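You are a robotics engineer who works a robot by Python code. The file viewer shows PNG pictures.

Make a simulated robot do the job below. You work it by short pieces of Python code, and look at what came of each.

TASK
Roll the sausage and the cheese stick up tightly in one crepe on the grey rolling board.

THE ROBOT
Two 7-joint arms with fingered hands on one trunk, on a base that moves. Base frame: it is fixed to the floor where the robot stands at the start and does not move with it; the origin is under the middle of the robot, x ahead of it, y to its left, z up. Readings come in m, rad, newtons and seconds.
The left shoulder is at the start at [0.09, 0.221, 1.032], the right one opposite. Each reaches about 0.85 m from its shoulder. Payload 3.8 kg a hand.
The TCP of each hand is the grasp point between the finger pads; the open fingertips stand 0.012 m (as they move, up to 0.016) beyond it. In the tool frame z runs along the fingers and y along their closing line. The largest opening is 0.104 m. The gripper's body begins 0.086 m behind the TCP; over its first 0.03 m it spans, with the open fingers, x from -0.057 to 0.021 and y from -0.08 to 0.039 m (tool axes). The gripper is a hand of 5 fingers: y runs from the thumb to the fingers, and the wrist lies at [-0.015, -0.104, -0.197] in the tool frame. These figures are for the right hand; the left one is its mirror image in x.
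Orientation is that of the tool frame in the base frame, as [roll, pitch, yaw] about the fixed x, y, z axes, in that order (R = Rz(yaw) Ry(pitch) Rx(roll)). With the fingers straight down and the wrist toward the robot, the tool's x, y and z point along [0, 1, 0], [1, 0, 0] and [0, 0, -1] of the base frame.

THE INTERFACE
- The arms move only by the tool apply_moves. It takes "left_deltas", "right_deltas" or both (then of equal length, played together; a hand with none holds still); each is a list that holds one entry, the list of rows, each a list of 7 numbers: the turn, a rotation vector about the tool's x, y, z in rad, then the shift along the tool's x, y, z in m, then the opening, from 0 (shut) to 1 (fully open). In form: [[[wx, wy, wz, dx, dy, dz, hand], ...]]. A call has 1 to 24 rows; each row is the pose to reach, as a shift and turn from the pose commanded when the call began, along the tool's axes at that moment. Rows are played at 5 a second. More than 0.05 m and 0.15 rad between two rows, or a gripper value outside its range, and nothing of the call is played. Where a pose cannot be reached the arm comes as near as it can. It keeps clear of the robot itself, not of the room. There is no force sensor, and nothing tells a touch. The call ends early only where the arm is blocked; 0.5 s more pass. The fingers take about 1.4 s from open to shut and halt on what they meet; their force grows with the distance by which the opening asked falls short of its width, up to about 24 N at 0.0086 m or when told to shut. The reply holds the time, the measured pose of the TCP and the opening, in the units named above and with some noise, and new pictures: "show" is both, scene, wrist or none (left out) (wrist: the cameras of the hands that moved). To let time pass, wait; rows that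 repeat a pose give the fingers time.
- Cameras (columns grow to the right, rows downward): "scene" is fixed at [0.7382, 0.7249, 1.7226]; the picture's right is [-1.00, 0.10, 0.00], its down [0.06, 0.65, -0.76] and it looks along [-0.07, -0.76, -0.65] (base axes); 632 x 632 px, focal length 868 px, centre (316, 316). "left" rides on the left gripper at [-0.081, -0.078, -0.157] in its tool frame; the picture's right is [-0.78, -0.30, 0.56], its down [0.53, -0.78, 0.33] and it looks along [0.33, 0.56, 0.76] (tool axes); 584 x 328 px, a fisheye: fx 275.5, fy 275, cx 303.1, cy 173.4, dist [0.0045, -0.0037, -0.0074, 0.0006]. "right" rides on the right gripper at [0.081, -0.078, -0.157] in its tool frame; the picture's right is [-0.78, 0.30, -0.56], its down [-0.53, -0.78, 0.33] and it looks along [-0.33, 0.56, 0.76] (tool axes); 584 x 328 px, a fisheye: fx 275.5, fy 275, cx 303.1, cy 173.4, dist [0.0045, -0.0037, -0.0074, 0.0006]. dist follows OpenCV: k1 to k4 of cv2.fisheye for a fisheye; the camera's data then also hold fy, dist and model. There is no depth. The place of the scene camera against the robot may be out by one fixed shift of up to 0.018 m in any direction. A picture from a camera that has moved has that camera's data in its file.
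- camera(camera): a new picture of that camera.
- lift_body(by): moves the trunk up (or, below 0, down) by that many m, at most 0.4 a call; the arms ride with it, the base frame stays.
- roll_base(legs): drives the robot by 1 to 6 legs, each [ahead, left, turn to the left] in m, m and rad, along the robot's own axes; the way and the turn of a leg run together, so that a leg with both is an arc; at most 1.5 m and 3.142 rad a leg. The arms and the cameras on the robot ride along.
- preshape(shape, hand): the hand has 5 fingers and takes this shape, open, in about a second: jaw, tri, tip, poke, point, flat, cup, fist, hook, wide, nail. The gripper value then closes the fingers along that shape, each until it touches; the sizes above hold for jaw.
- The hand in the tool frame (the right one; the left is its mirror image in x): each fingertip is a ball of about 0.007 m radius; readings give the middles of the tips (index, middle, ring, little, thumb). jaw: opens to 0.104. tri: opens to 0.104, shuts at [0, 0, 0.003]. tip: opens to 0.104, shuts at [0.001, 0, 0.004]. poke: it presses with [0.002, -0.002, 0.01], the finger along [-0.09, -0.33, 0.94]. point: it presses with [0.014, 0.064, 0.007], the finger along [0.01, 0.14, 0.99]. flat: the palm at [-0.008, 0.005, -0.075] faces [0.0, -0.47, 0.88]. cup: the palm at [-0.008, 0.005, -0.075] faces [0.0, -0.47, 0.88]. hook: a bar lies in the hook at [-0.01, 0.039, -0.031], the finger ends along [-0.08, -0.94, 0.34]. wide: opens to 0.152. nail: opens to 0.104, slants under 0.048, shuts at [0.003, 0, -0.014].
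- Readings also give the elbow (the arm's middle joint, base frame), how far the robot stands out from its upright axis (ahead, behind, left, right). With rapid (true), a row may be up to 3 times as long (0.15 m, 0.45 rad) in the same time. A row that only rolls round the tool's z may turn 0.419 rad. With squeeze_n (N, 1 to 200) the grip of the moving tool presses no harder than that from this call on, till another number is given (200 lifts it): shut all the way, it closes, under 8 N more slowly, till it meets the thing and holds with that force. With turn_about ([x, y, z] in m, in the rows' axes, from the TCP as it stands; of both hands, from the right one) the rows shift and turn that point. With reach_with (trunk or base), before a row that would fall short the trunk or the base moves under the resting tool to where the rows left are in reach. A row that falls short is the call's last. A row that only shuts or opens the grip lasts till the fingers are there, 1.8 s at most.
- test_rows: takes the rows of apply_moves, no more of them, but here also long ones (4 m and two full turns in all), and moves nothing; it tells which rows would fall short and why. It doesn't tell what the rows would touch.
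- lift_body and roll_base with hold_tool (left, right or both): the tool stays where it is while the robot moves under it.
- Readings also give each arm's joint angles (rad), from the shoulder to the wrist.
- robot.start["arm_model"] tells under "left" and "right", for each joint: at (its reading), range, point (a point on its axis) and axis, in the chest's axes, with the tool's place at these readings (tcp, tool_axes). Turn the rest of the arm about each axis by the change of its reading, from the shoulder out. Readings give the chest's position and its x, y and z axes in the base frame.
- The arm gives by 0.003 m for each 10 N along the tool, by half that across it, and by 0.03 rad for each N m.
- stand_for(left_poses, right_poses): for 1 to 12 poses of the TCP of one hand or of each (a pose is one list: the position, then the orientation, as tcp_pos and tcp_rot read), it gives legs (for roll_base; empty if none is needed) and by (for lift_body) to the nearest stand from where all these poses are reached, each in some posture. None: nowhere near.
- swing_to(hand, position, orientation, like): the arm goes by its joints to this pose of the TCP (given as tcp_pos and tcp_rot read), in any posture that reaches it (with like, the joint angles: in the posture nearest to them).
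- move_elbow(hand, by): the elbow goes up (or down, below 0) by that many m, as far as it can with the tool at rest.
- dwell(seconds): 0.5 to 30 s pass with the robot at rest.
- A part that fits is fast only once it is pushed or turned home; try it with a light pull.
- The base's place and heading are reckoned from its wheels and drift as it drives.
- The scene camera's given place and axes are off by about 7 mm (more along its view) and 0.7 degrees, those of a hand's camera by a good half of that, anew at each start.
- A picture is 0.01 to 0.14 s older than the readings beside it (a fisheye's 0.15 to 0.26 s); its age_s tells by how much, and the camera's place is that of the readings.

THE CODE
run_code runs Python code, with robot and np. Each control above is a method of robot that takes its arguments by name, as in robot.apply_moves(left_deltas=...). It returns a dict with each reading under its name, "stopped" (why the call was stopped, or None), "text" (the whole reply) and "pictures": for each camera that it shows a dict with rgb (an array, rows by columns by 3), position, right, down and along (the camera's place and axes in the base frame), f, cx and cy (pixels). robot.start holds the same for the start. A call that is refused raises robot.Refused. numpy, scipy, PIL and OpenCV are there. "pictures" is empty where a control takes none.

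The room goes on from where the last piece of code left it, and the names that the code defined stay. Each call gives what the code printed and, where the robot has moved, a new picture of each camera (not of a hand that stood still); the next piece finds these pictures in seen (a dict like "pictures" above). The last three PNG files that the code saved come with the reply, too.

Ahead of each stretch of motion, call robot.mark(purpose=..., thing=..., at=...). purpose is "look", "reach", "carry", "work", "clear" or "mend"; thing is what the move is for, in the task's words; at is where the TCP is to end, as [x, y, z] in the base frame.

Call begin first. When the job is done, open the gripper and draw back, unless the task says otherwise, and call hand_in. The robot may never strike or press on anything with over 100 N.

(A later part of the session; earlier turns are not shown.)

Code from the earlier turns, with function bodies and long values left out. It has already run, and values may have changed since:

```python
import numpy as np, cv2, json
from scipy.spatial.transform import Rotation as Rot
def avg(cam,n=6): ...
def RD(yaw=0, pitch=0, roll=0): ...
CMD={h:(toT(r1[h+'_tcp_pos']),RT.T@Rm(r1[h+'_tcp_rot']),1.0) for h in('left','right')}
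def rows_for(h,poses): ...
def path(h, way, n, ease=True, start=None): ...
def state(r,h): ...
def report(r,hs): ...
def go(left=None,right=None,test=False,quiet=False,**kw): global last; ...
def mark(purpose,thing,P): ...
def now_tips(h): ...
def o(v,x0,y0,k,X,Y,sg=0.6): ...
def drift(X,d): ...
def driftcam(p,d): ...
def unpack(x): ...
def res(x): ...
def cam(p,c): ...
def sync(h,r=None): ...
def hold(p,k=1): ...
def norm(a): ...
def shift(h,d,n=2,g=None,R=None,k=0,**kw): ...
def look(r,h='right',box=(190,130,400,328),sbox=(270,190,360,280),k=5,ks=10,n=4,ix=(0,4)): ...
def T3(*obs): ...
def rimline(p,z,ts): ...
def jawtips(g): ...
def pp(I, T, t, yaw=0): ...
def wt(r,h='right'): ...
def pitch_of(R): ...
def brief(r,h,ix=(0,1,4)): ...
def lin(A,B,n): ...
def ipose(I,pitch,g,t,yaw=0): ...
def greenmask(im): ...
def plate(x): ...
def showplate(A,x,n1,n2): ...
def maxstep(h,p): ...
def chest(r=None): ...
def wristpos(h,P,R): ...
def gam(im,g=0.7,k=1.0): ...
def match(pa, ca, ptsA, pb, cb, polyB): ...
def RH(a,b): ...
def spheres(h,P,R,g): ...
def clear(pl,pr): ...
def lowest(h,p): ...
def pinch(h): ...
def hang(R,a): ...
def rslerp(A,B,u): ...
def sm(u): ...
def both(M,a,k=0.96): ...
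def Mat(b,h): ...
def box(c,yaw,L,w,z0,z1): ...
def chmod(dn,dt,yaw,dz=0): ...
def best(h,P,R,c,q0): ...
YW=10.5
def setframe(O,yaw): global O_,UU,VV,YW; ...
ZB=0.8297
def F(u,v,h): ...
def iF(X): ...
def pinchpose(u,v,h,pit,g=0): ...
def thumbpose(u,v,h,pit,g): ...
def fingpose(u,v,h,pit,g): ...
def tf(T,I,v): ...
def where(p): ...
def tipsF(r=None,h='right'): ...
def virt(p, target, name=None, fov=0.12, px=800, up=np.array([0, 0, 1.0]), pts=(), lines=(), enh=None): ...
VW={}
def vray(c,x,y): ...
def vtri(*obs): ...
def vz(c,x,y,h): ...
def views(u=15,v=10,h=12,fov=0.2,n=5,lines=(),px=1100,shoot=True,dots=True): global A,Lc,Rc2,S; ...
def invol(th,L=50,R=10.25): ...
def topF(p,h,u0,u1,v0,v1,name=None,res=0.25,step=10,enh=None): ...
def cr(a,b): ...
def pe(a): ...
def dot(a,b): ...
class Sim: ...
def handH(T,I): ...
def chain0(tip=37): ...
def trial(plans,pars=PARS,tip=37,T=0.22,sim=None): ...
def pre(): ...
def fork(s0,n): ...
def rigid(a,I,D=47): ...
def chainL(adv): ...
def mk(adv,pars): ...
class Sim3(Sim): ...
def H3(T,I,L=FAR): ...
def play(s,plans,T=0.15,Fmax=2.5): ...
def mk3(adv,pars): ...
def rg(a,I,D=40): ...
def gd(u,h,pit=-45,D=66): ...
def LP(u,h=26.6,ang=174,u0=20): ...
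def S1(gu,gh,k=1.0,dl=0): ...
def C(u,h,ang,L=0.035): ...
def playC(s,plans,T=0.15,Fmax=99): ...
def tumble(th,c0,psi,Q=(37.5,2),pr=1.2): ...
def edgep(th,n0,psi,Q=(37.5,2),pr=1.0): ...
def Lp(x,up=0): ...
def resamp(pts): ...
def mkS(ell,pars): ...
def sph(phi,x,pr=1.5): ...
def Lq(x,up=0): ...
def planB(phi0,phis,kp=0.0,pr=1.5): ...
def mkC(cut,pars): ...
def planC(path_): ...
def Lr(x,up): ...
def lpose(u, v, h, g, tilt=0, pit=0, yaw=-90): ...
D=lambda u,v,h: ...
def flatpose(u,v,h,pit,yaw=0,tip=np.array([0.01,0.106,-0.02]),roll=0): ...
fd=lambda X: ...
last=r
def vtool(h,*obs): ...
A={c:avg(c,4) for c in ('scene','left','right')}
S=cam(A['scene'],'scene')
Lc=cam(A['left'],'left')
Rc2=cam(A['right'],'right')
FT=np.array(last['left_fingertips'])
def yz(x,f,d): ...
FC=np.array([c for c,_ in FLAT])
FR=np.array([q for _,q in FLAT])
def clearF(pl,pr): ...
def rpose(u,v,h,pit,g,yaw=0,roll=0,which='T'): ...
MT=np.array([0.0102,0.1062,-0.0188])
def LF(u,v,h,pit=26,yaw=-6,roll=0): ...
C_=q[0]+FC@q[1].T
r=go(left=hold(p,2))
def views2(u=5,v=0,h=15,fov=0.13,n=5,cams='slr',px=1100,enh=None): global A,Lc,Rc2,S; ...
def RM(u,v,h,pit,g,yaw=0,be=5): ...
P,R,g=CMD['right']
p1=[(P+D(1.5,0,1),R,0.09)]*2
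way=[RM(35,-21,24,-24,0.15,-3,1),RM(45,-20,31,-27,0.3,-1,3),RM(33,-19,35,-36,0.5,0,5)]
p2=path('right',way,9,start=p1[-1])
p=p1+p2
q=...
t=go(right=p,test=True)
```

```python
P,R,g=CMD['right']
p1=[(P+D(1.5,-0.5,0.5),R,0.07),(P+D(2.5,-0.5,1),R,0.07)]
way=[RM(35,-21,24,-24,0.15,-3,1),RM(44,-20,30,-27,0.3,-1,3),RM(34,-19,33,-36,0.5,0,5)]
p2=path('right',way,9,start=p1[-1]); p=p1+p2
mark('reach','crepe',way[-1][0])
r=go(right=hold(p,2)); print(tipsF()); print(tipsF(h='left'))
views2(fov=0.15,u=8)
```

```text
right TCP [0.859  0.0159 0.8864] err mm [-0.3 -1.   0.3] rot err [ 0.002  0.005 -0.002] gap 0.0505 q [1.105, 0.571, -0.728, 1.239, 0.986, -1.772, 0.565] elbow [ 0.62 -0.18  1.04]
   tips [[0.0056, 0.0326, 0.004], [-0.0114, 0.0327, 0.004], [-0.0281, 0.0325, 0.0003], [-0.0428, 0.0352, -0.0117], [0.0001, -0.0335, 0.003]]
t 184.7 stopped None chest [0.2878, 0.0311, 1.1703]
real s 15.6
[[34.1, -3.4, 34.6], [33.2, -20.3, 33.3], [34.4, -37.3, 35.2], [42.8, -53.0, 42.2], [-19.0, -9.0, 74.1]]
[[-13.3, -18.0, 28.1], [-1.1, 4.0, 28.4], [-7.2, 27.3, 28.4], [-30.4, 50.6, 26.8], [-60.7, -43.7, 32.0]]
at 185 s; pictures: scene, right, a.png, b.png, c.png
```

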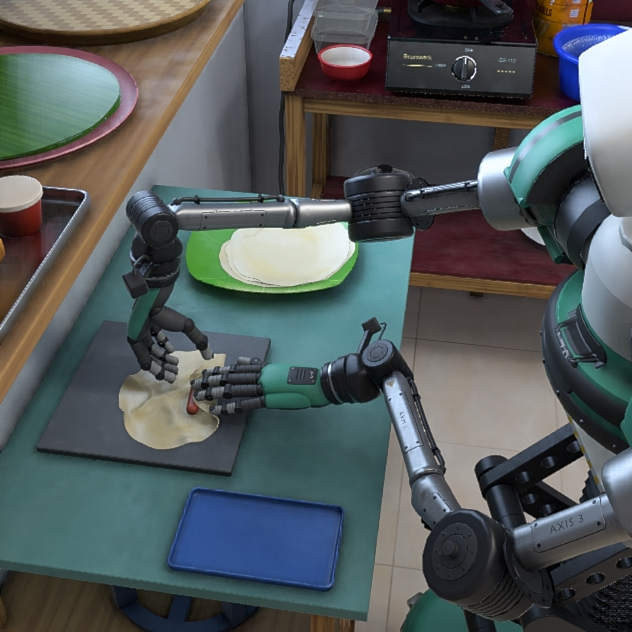

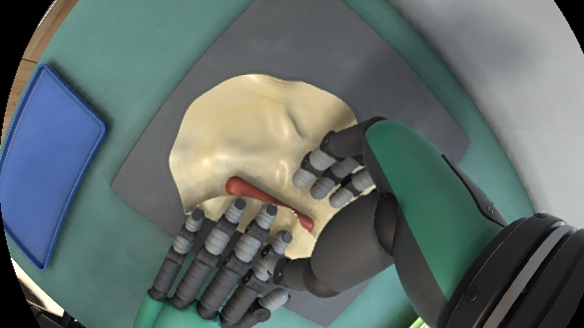

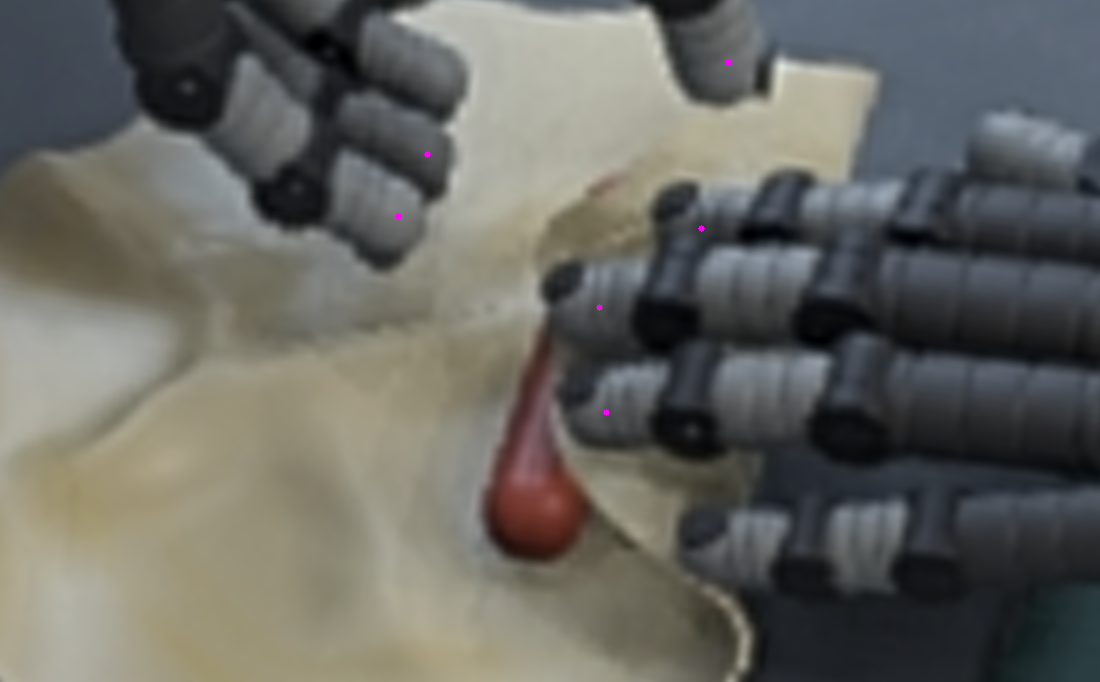

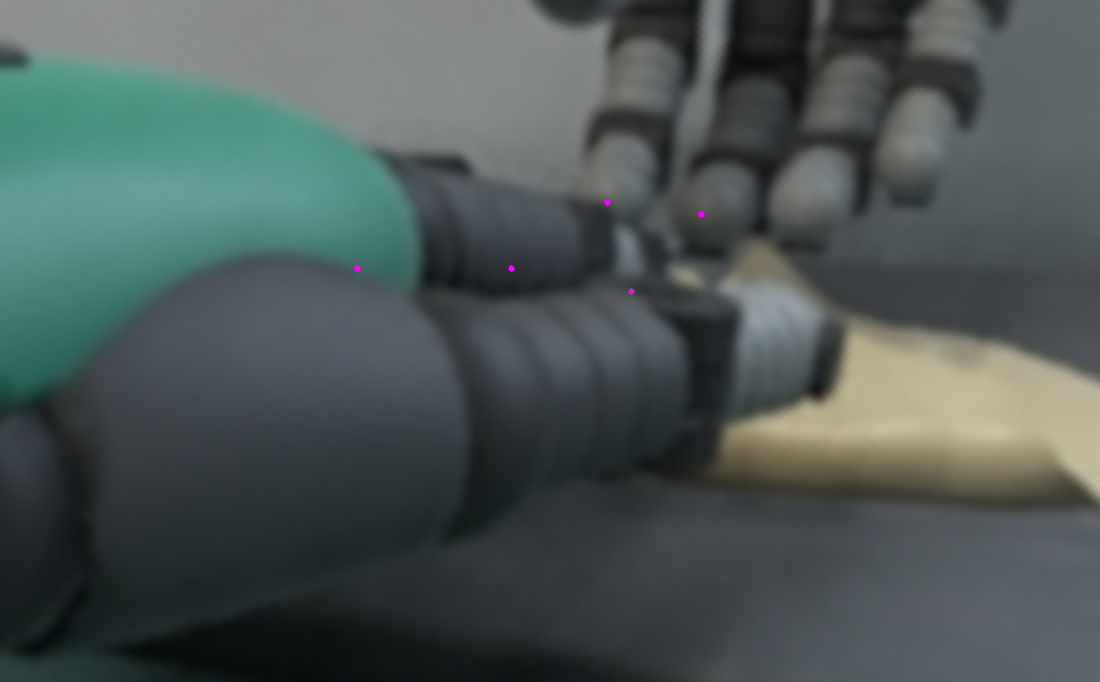

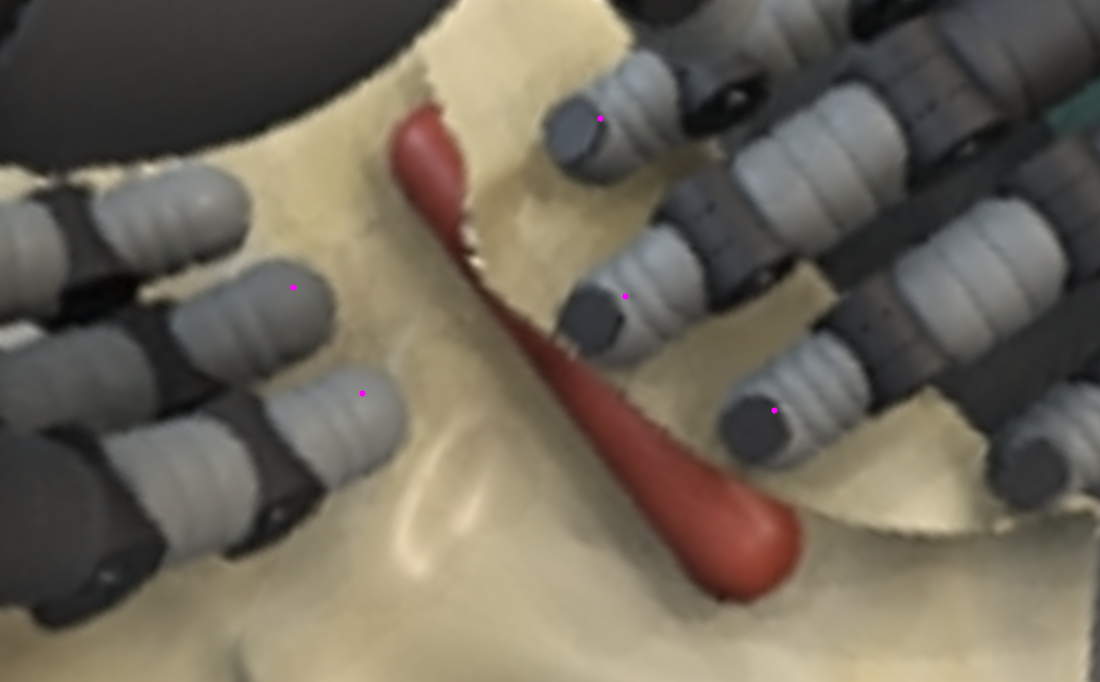

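```python
A={c:avg(c,10) for c in ('scene','right')}; S=cam(A['scene'],'scene');Rc2=cam(A['right'],'right')
topF(Rc2,22,-50,50,-90,90,'a.png',res=0.15); topF(Rc2,11.5,-50,50,-90,90,'b.png',res=0.15); topF(S,22,-50,50,-90,90,'c.png',res=0.15,enh=(60,1.5));
```

```text
at 185 s; pictures: a.png, b.png, c.png
```

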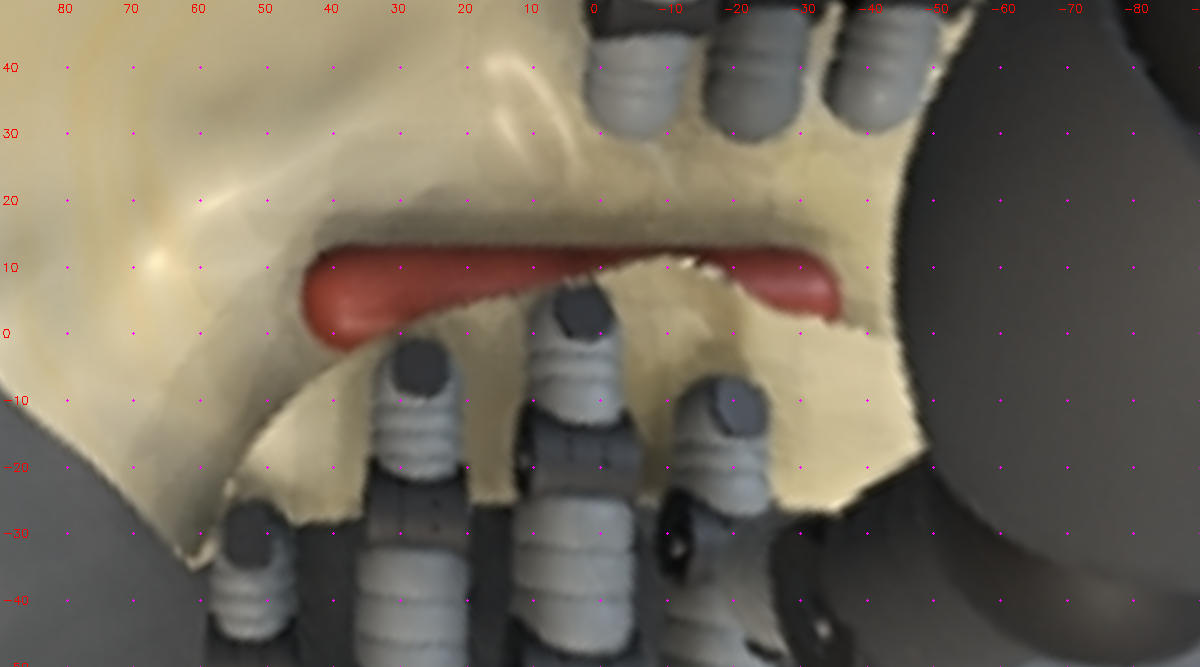

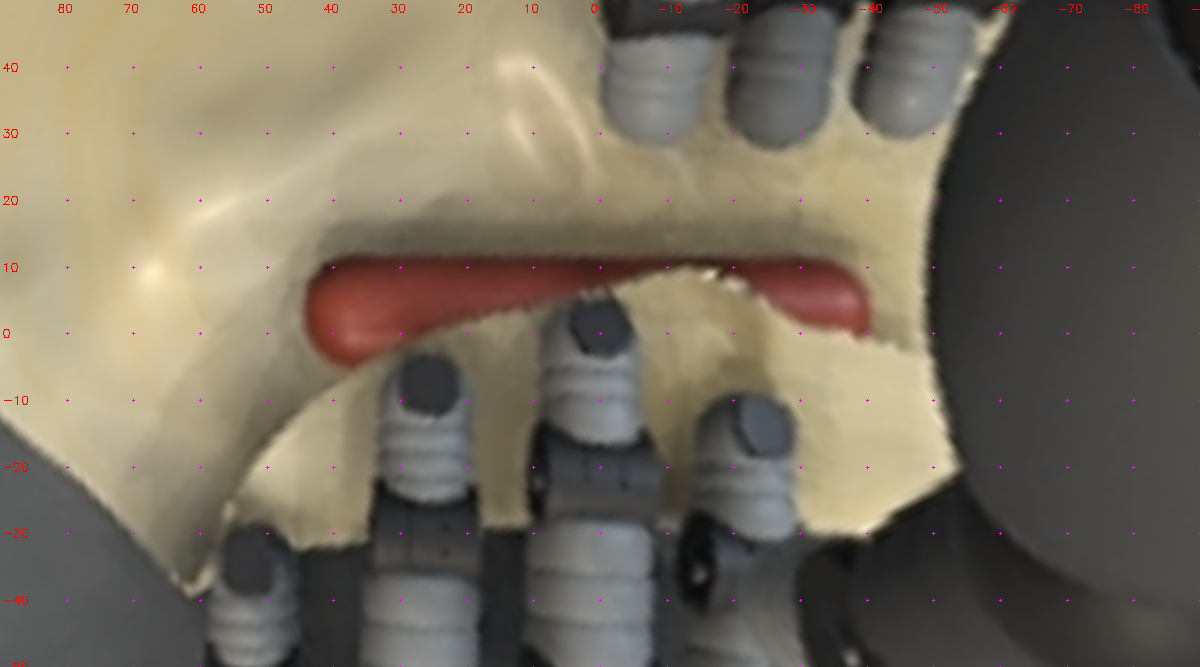

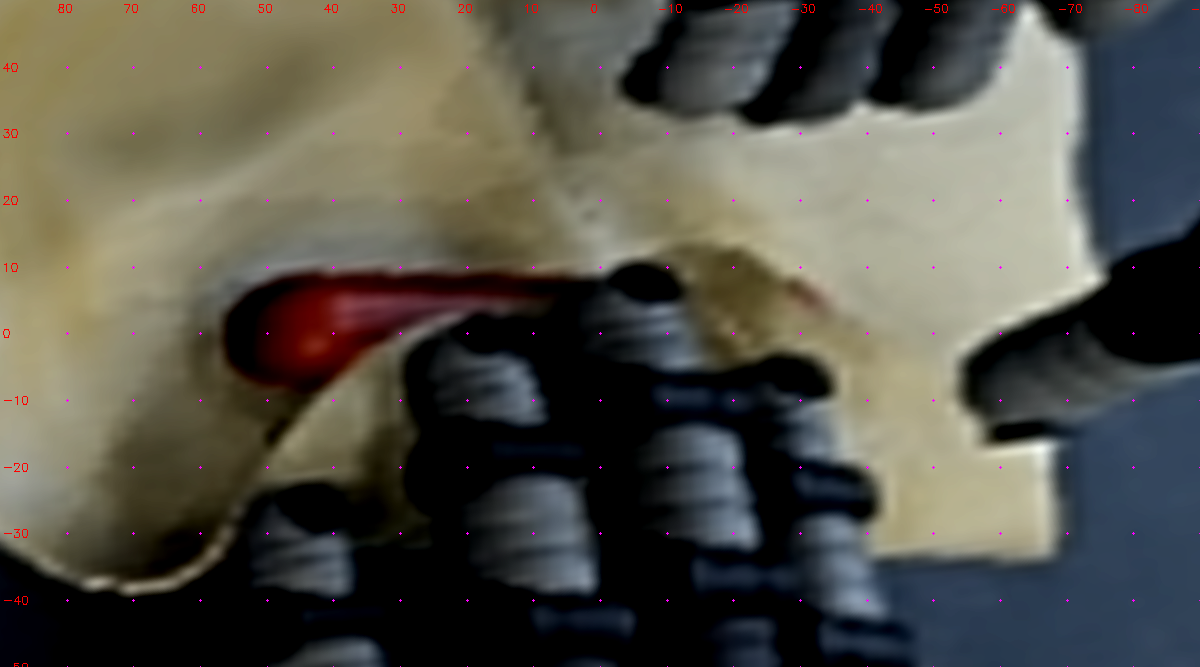

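```python
pl=path('left',[LF(15,4.5,26.0)],6)
pr=path('right',[RM(40,-24,34,-38,0.55)],6)
print([clearF(a,b)[0] for a,b in zip(pl,pr)]); t=go(left=pl,right=pr,test=True)
if 'every row is in reach' in t['text']:
    mark('work','crepe',pl[-1][0])
    r=go(left=hold(pl,2),right=hold(pr,2),quiet=True); print(tipsF()); print(tipsF(h='left'),fd(np.array(r['left_fingertips']))[:,2])
    views2(fov=0.15,u=15,cams='sr'); topF(Rc2,18,-40,60,-90,90,'c.png',res=0.15);
```

```text
[0.0221, 0.0206, 0.0187, 0.0169, 0.0155, 0.0148]
every row is in reach
left fingertips at the last pose, as now bent (base frame): [[0.829, -0.202, 0.857], [0.844, -0.181, 0.858], [0.84, -0.158, 0.858], [0.82, -0.132, 0.855], [0.779, -0.22, 0.861]]
right fingertips at the last pose, as now bent (base frame): [[0.867, -0.197, 0.867], [0.864, -0.213, 0.865], [0.863, -0.231, 0.867], [0.869, -0.248, 0.874], [0.814, -0.197, 0.908]]
[[40.4, -6.8, 35.0], [39.4, -24.0, 33.7], [41.6, -40.4, 35.1], [49.7, -56.5, 43.2], [-15.5, -12.2, 78.9]]
[[2.9, -17.9, 29.1], [15.1, 4.1, 29.5], [9.0, 27.4, 29.5], [-14.2, 50.7, 27.8], [-44.6, -43.6, 32.9]] [-66.  -66.8 -66.7 -64.2 -68.1]
at 186 s; pictures: scene, right, left, a.png, b.png, c.png
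```

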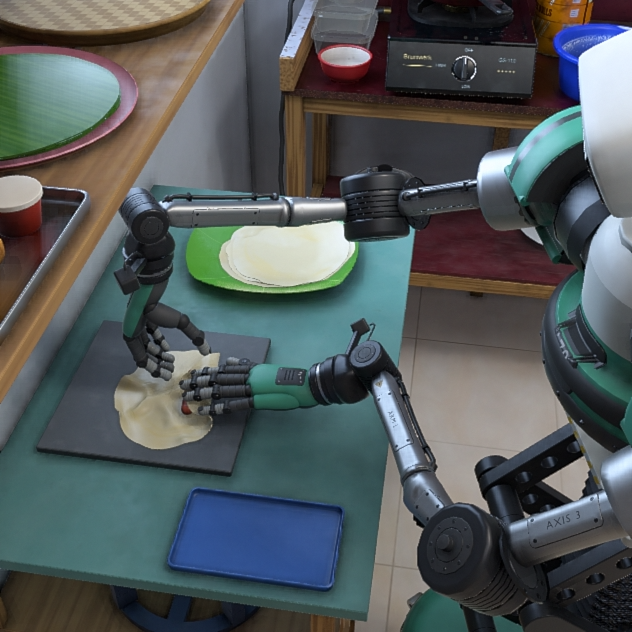

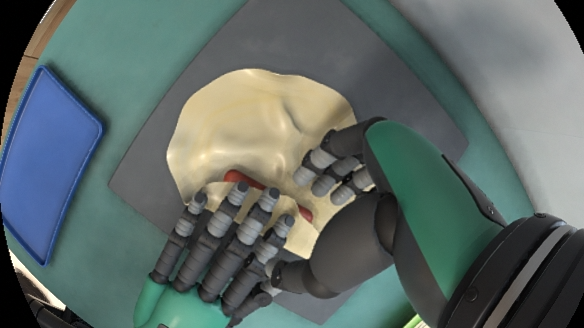

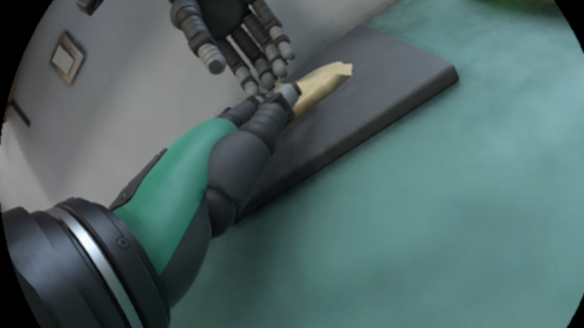

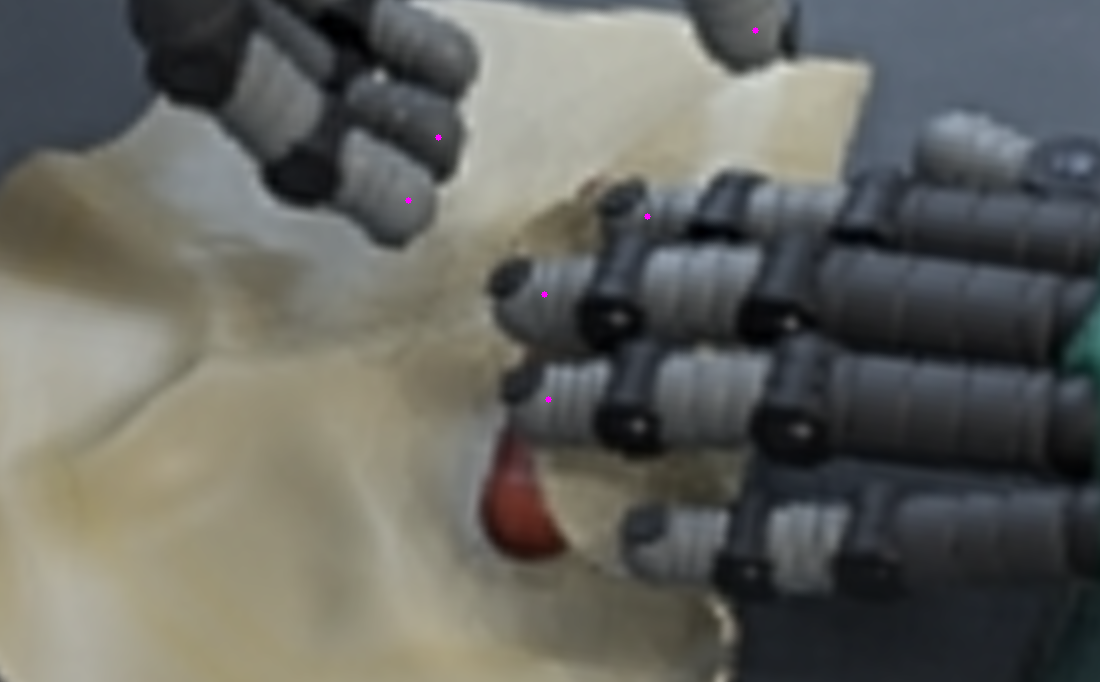

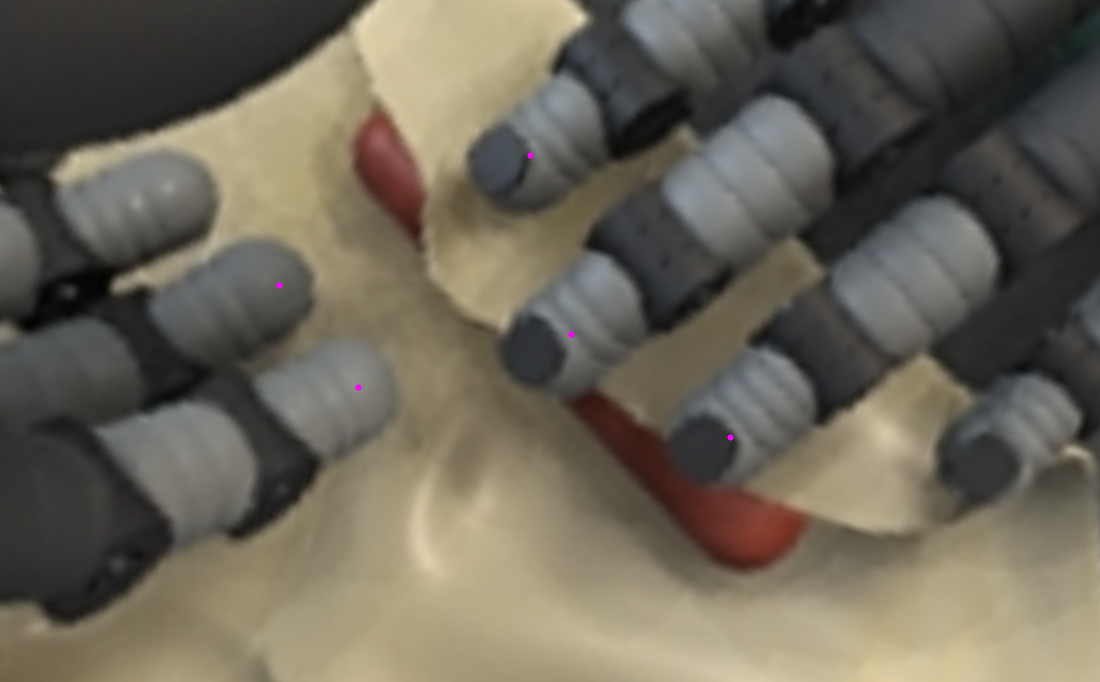

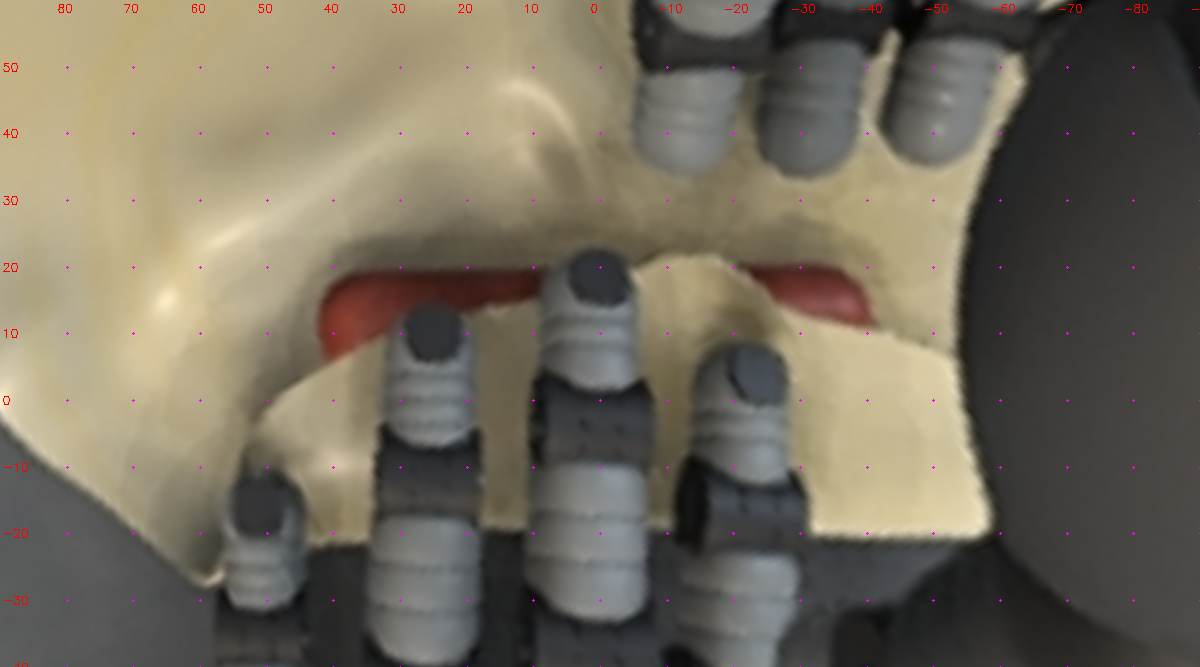

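```python
def RI(u,v,h,pit,g=0.55,yaw=0,be=1):
    R=RD(YW+yaw,pit)@Rot.from_euler('y',be,degrees=True).as_matrix(); return (F(u,v,h)-R@np.array([0.0056,0.007+0.052*g,0.004]),R,g)
def onS(us,phi,pr=1.2,hs=11.4): a=np.radians(phi); return us+(17.75-pr)*np.sin(a),hs+(17.75-pr)*np.cos(a)
u1,h1=onS(9.7,40)
way=[RI(26,-12,40,-35),RI(19.5,-12,35,-33),RI(u1,-12,h1+0.5,-33)]
pr=path('right',way,7)
pl=path('left',[LF(15,4.5,24.5)],7)
print([clearF(a,b) for a,b in zip(pl,pr)]); t=go(left=pl,right=pr,test=True)
Sprev=S
if 'every row is in reach' in t['text']:
    mark('work','crepe',pr[-1][0])
    r=go(left=hold(pl,2),right=hold(pr,2),quiet=True); print(tipsF()); print(tipsF(h='left'),fd(np.array(r['left_fingertips']))[:,2])
    views2(fov=0.13,u=15,cams='sr'); topF(Rc2,14,-40,60,-90,90,'c.png',res=0.15);
```

```text
[(0.0142, 9, 0), (0.0129, 9, 0), (0.0112, 9, 0), (0.0092, 9, 0), (0.0049, 9, 0), (0.0024, 9, 0), (0.002, 9, 0)]
every row is in reach
left fingertips at the last pose, as now bent (base frame): [[0.829, -0.202, 0.856], [0.844, -0.181, 0.856], [0.84, -0.158, 0.856], [0.82, -0.132, 0.854], [0.779, -0.22, 0.859]]
right fingertips at the last pose, as now bent (base frame): [[0.847, -0.199, 0.855], [0.846, -0.216, 0.854], [0.846, -0.233, 0.857], [0.852, -0.248, 0.866], [0.788, -0.198, 0.894]]
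[[20.2, -12.1, 25.7], [19.9, -29.4, 25.3], [22.6, -45.6, 27.9], [30.4, -60.9, 37.5], [-39.1, -17.1, 64.9]]
[[3.2, -16.5, 26.9], [16.4, 4.6, 25.3], [8.3, 28.2, 25.2], [-15.6, 50.8, 24.8], [-45.1, -43.0, 28.6]] [-68.1 -67.  -66.7 -65.4 -68.1]
at 189 s; pictures: scene, right, a.png, b.png, c.png
```

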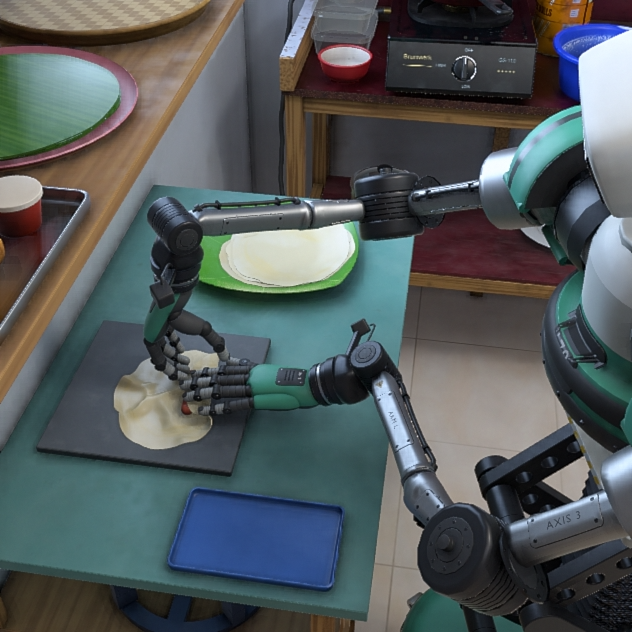

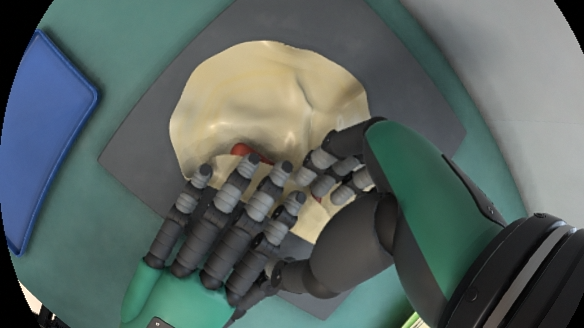

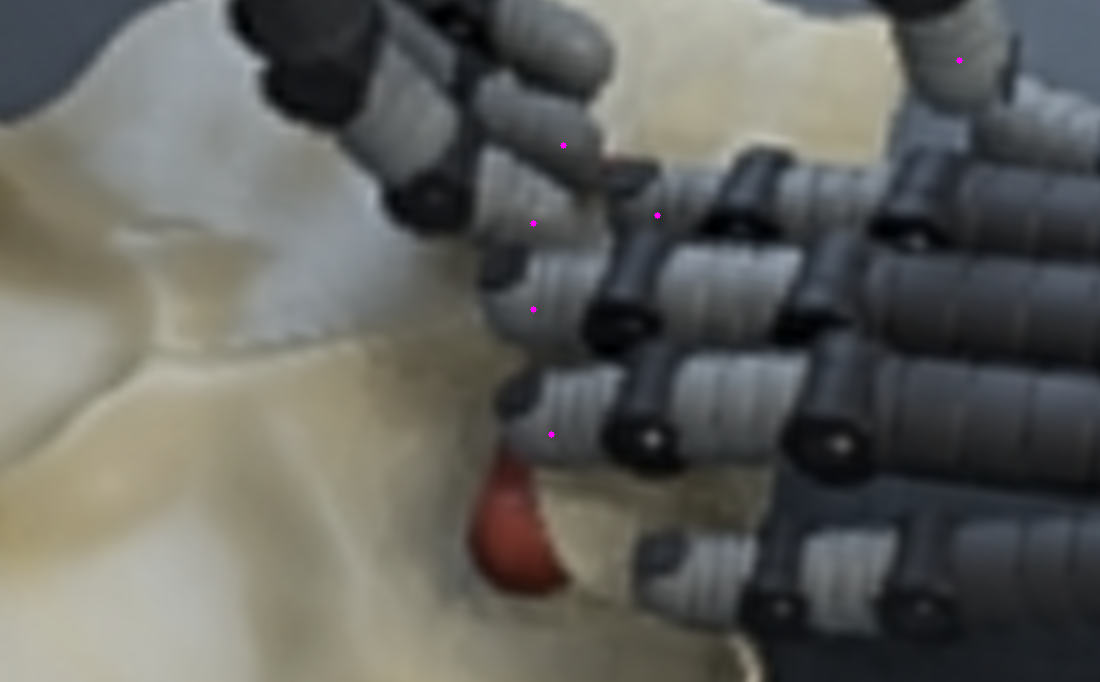

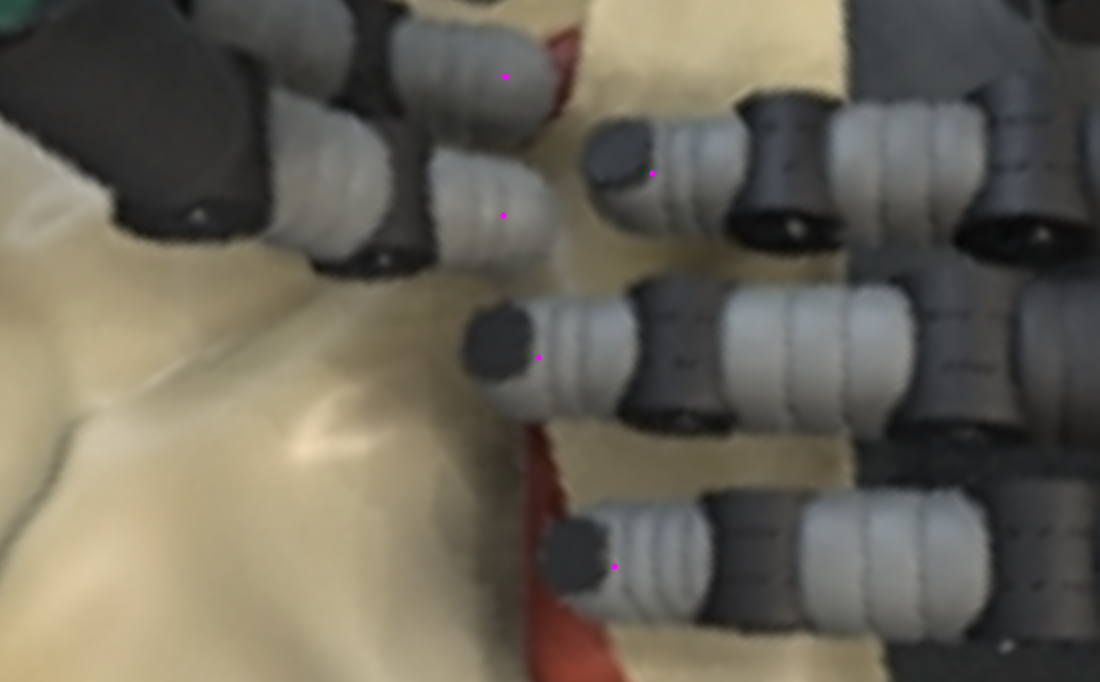

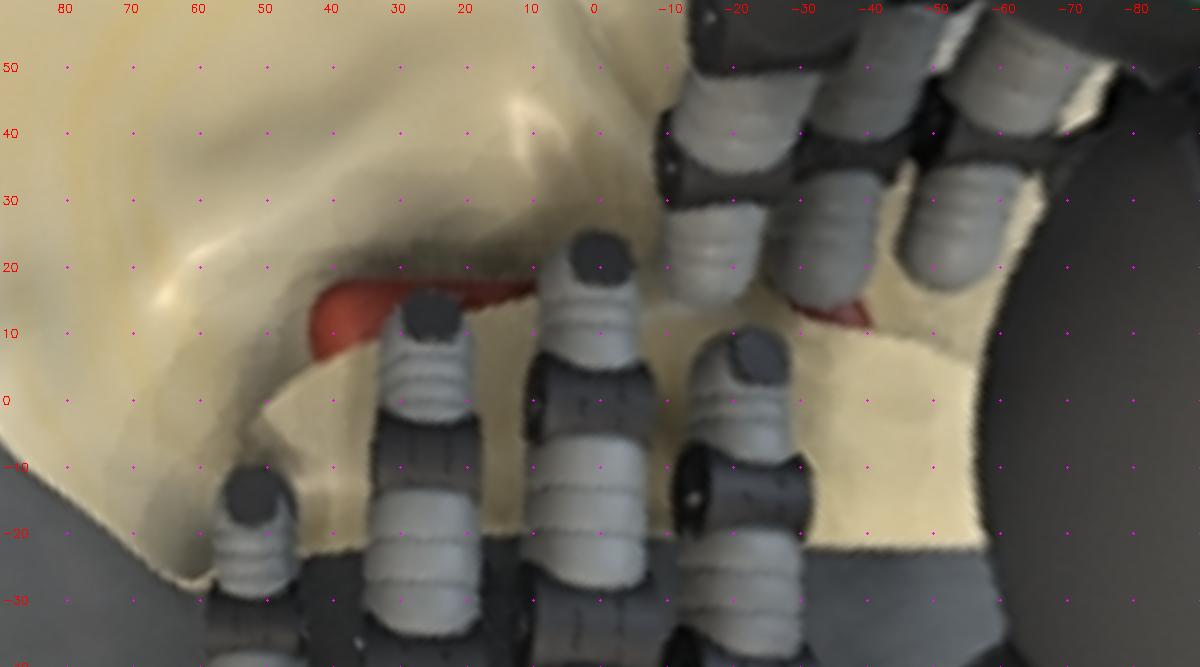

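```python
def stage(l0,l1,us0,us1,ph0,ph1,pi0,pi1,n,v=-12,prs=1.2):
    pl=[];pr=[]
    for a in np.arange(1,n+1)/n:
        pl.append(LF(l0[0]+(l1[0]-l0[0])*a,4.5,l0[1]+(l1[1]-l0[1])*a))
        u,h=onS(us0+(us1-us0)*a,ph0+(ph1-ph0)*a,prs); pr.append(RI(u,v,h,pi0+(pi1-pi0)*a))
    return pl,pr
pl,pr=stage((15,24.5),(29,23.8),9.2,15.9,40,67,-33,-37,6)
print([clearF(a,b) for a,b in zip(pl,pr)]); t=go(left=pl,right=pr,test=True)
Sprev=S
if 'every row is in reach' in t['text']:
    mark('work','crepe',pr[-1][0])
    r=go(left=hold(pl,2),right=hold(pr,2),quiet=True); print(tipsF()); print(tipsF(h='left'),fd(np.array(r['left_fingertips']))[:,2])
    views2(fov=0.13,u=22,cams='sr'); topF(Rc2,14,-30,70,-90,90,'c.png',res=0.15);
    a=topF(Sprev,3,60,140,-100,120,None,res=0.3);b=topF(S,3,60,140,-100,120,None,res=0.3)
    def edge(a): g=a.astype(float).sum(2); return [round(140-0.3*np.argmax(g[16:,int((120-v)/0.3)]>400)-0.3*16,1) for v in(85,65,45,25)]
    print(edge(a),edge(b))
```

```text
[(0.0018, 9, 0), (0.0018, 9, 0), (0.0018, 9, 0), (0.0019, 9, 0), (0.0021, 9, 0), (0.0023, 9, 0)]
every row is in reach
left fingertips at the last pose, as now bent (base frame): [[0.844, -0.202, 0.856], [0.859, -0.183, 0.856], [0.854, -0.16, 0.855], [0.833, -0.134, 0.854], [0.793, -0.222, 0.859]]
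right fingertips at the last pose, as now bent (base frame): [[0.858, -0.2, 0.848], [0.856, -0.217, 0.847], [0.857, -0.234, 0.85], [0.864, -0.25, 0.858], [0.801, -0.2, 0.891]]
[[30.8, -11.3, 17.9], [29.7, -29.4, 17.5], [32.5, -45.6, 19.9], [41.0, -60.9, 29.0], [-26.5, -17.1, 61.0]]
[[17.5, -16.5, 27.6], [30.2, 5.0, 28.1], [22.4, 28.5, 27.1], [-1.5, 52.3, 23.3], [-30.2, -42.5, 30.7]] [-66.5 -67.5 -66.2 -61.8 -68.1]
[np.float64(83.0), np.float64(98.0), np.float64(104.0), np.float64(115.1)] [np.float64(82.7), np.float64(98.0), np.float64(104.0), np.float64(115.4)]
at 191 s; pictures: scene, right, left, a.png, b.png, c.png
```

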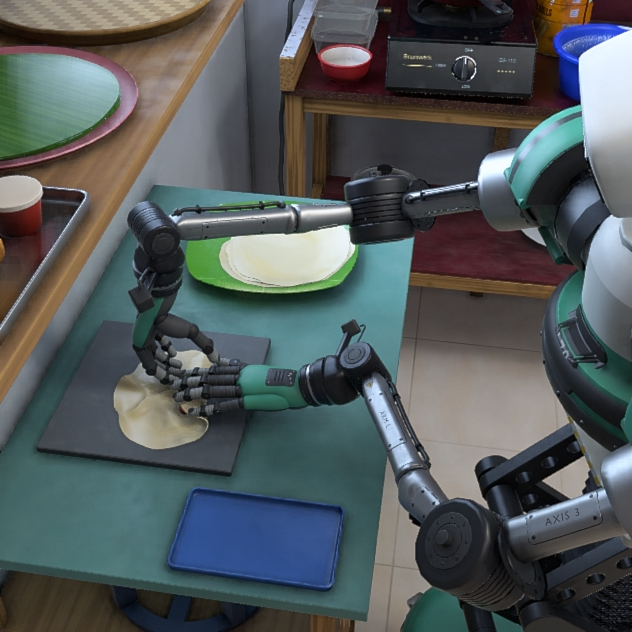

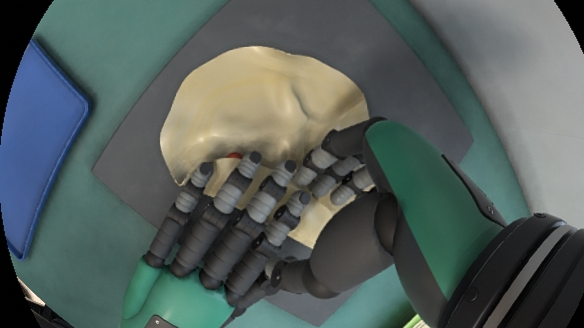

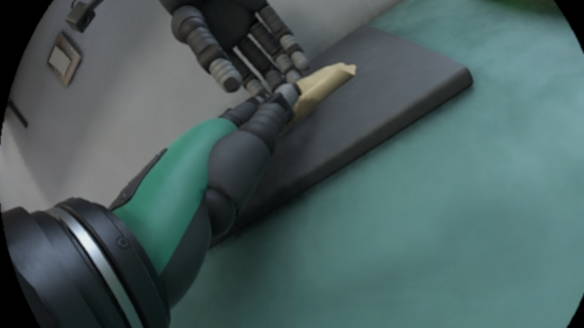

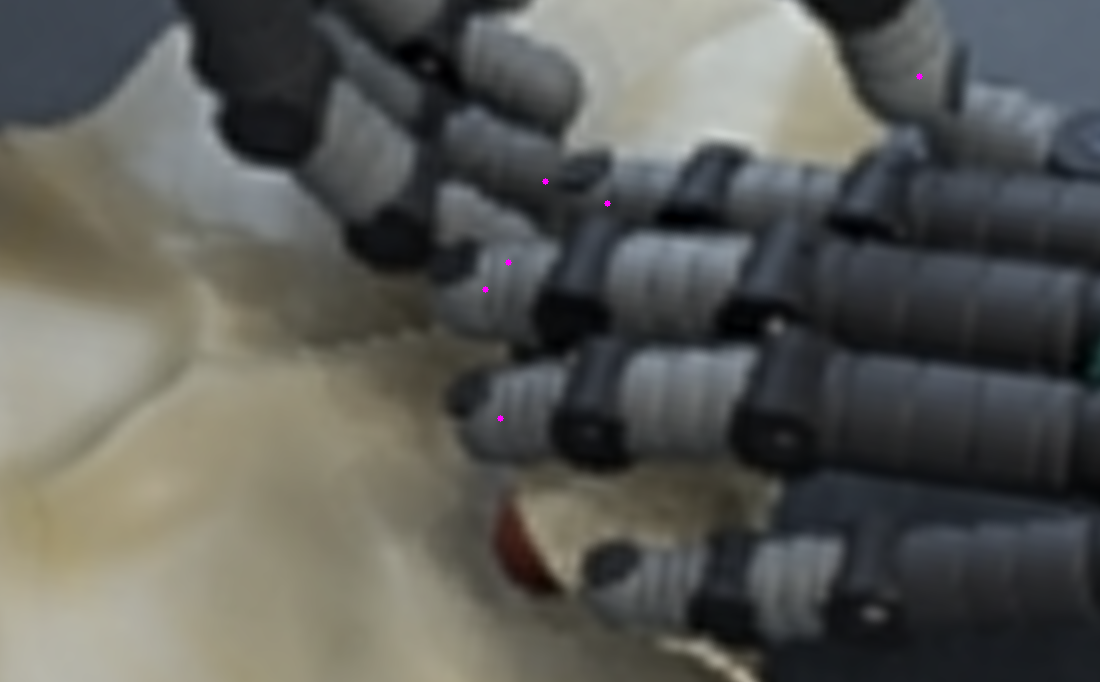

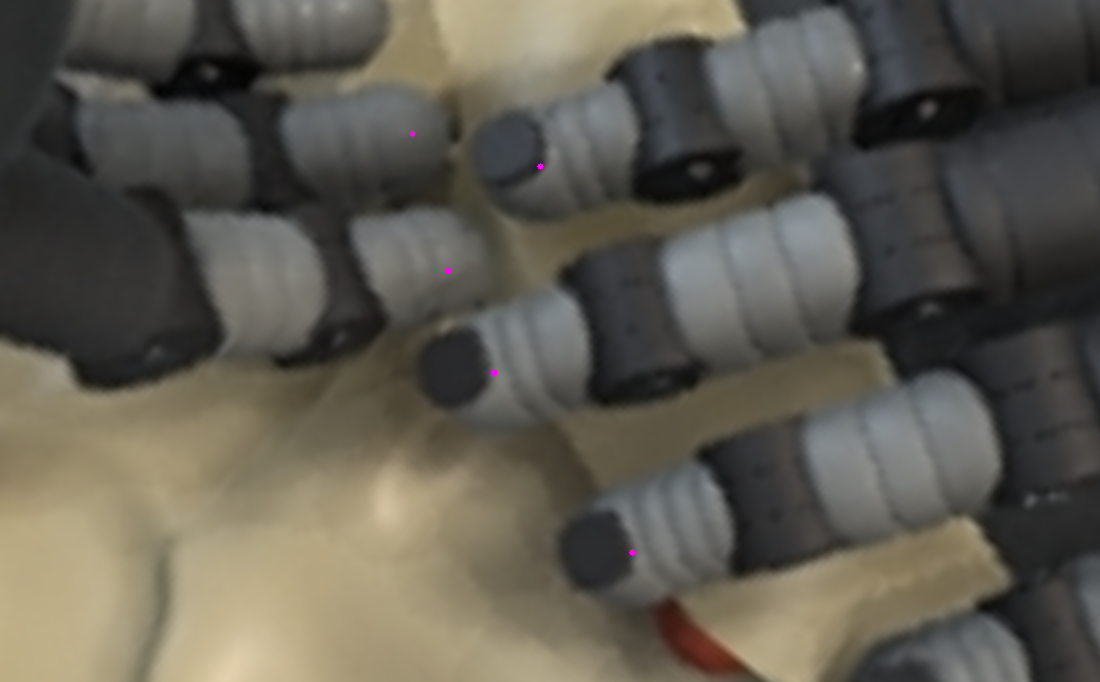

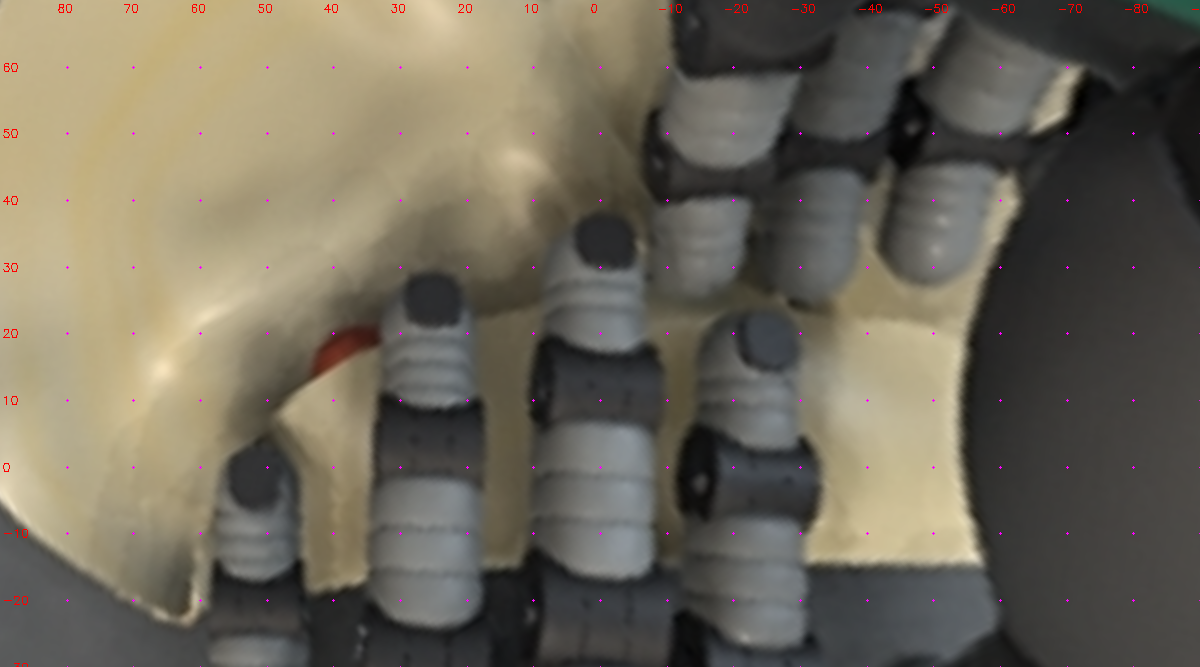

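```python
def faredge(p): 
    a=topF(p,3,60,140,-100,120,None,res=0.3); return [float(x) for x in edge(a)]
pl,pr=stage((29,23.8),(44,23.0),14.8,21.5,68,90,-37,-40,6,prs=1.4)
print([clearF(a,b) for a,b in zip(pl,pr)]); t=go(left=pl,right=pr,test=True)
if 'every row is in reach' in t['text']:
    mark('work','crepe',pr[-1][0])
    r=go(left=hold(pl,2),right=hold(pr,2),quiet=True); print(tipsF()); print(tipsF(h='left'),fd(np.array(r['left_fingertips']))[:,2])
    views2(fov=0.13,u=28,cams='sr'); topF(Rc2,14,-25,75,-90,90,'c.png',res=0.15); print(faredge(S))
```

```text
[(0.0011, 0, 0), (0.0006, 0, 0), (0.0002, 0, 0), (-0.0001, 0, 0), (-0.0003, 0, 0), (-0.0004, 0, 0)]
every row is in reach
left fingertips at the last pose, as now bent (base frame): [[0.858, -0.205, 0.855], [0.873, -0.186, 0.855], [0.868, -0.161, 0.854], [0.847, -0.135, 0.85], [0.808, -0.224, 0.858]]
right fingertips at the last pose, as now bent (base frame): [[0.865, -0.201, 0.841], [0.863, -0.218, 0.841], [0.863, -0.235, 0.843], [0.871, -0.25, 0.851], [0.81, -0.201, 0.888]]
[[40.0, -12.8, 11.6], [38.9, -30.9, 11.3], [41.9, -47.1, 13.5], [50.9, -62.4, 22.1], [-14.9, -18.8, 57.7]]
[[30.6, -16.3, 24.2], [44.3, 5.7, 26.4], [38.1, 28.3, 29.3], [13.3, 53.5, 23.1], [-16.1, -41.8, 28.8]] [-64.9 -67.5 -70.2 -63.4 -68.1]
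[82.1, 97.7, 104.0, 115.4]
at 193 s; pictures: scene, right, left, a.png, b.png, c.png
```

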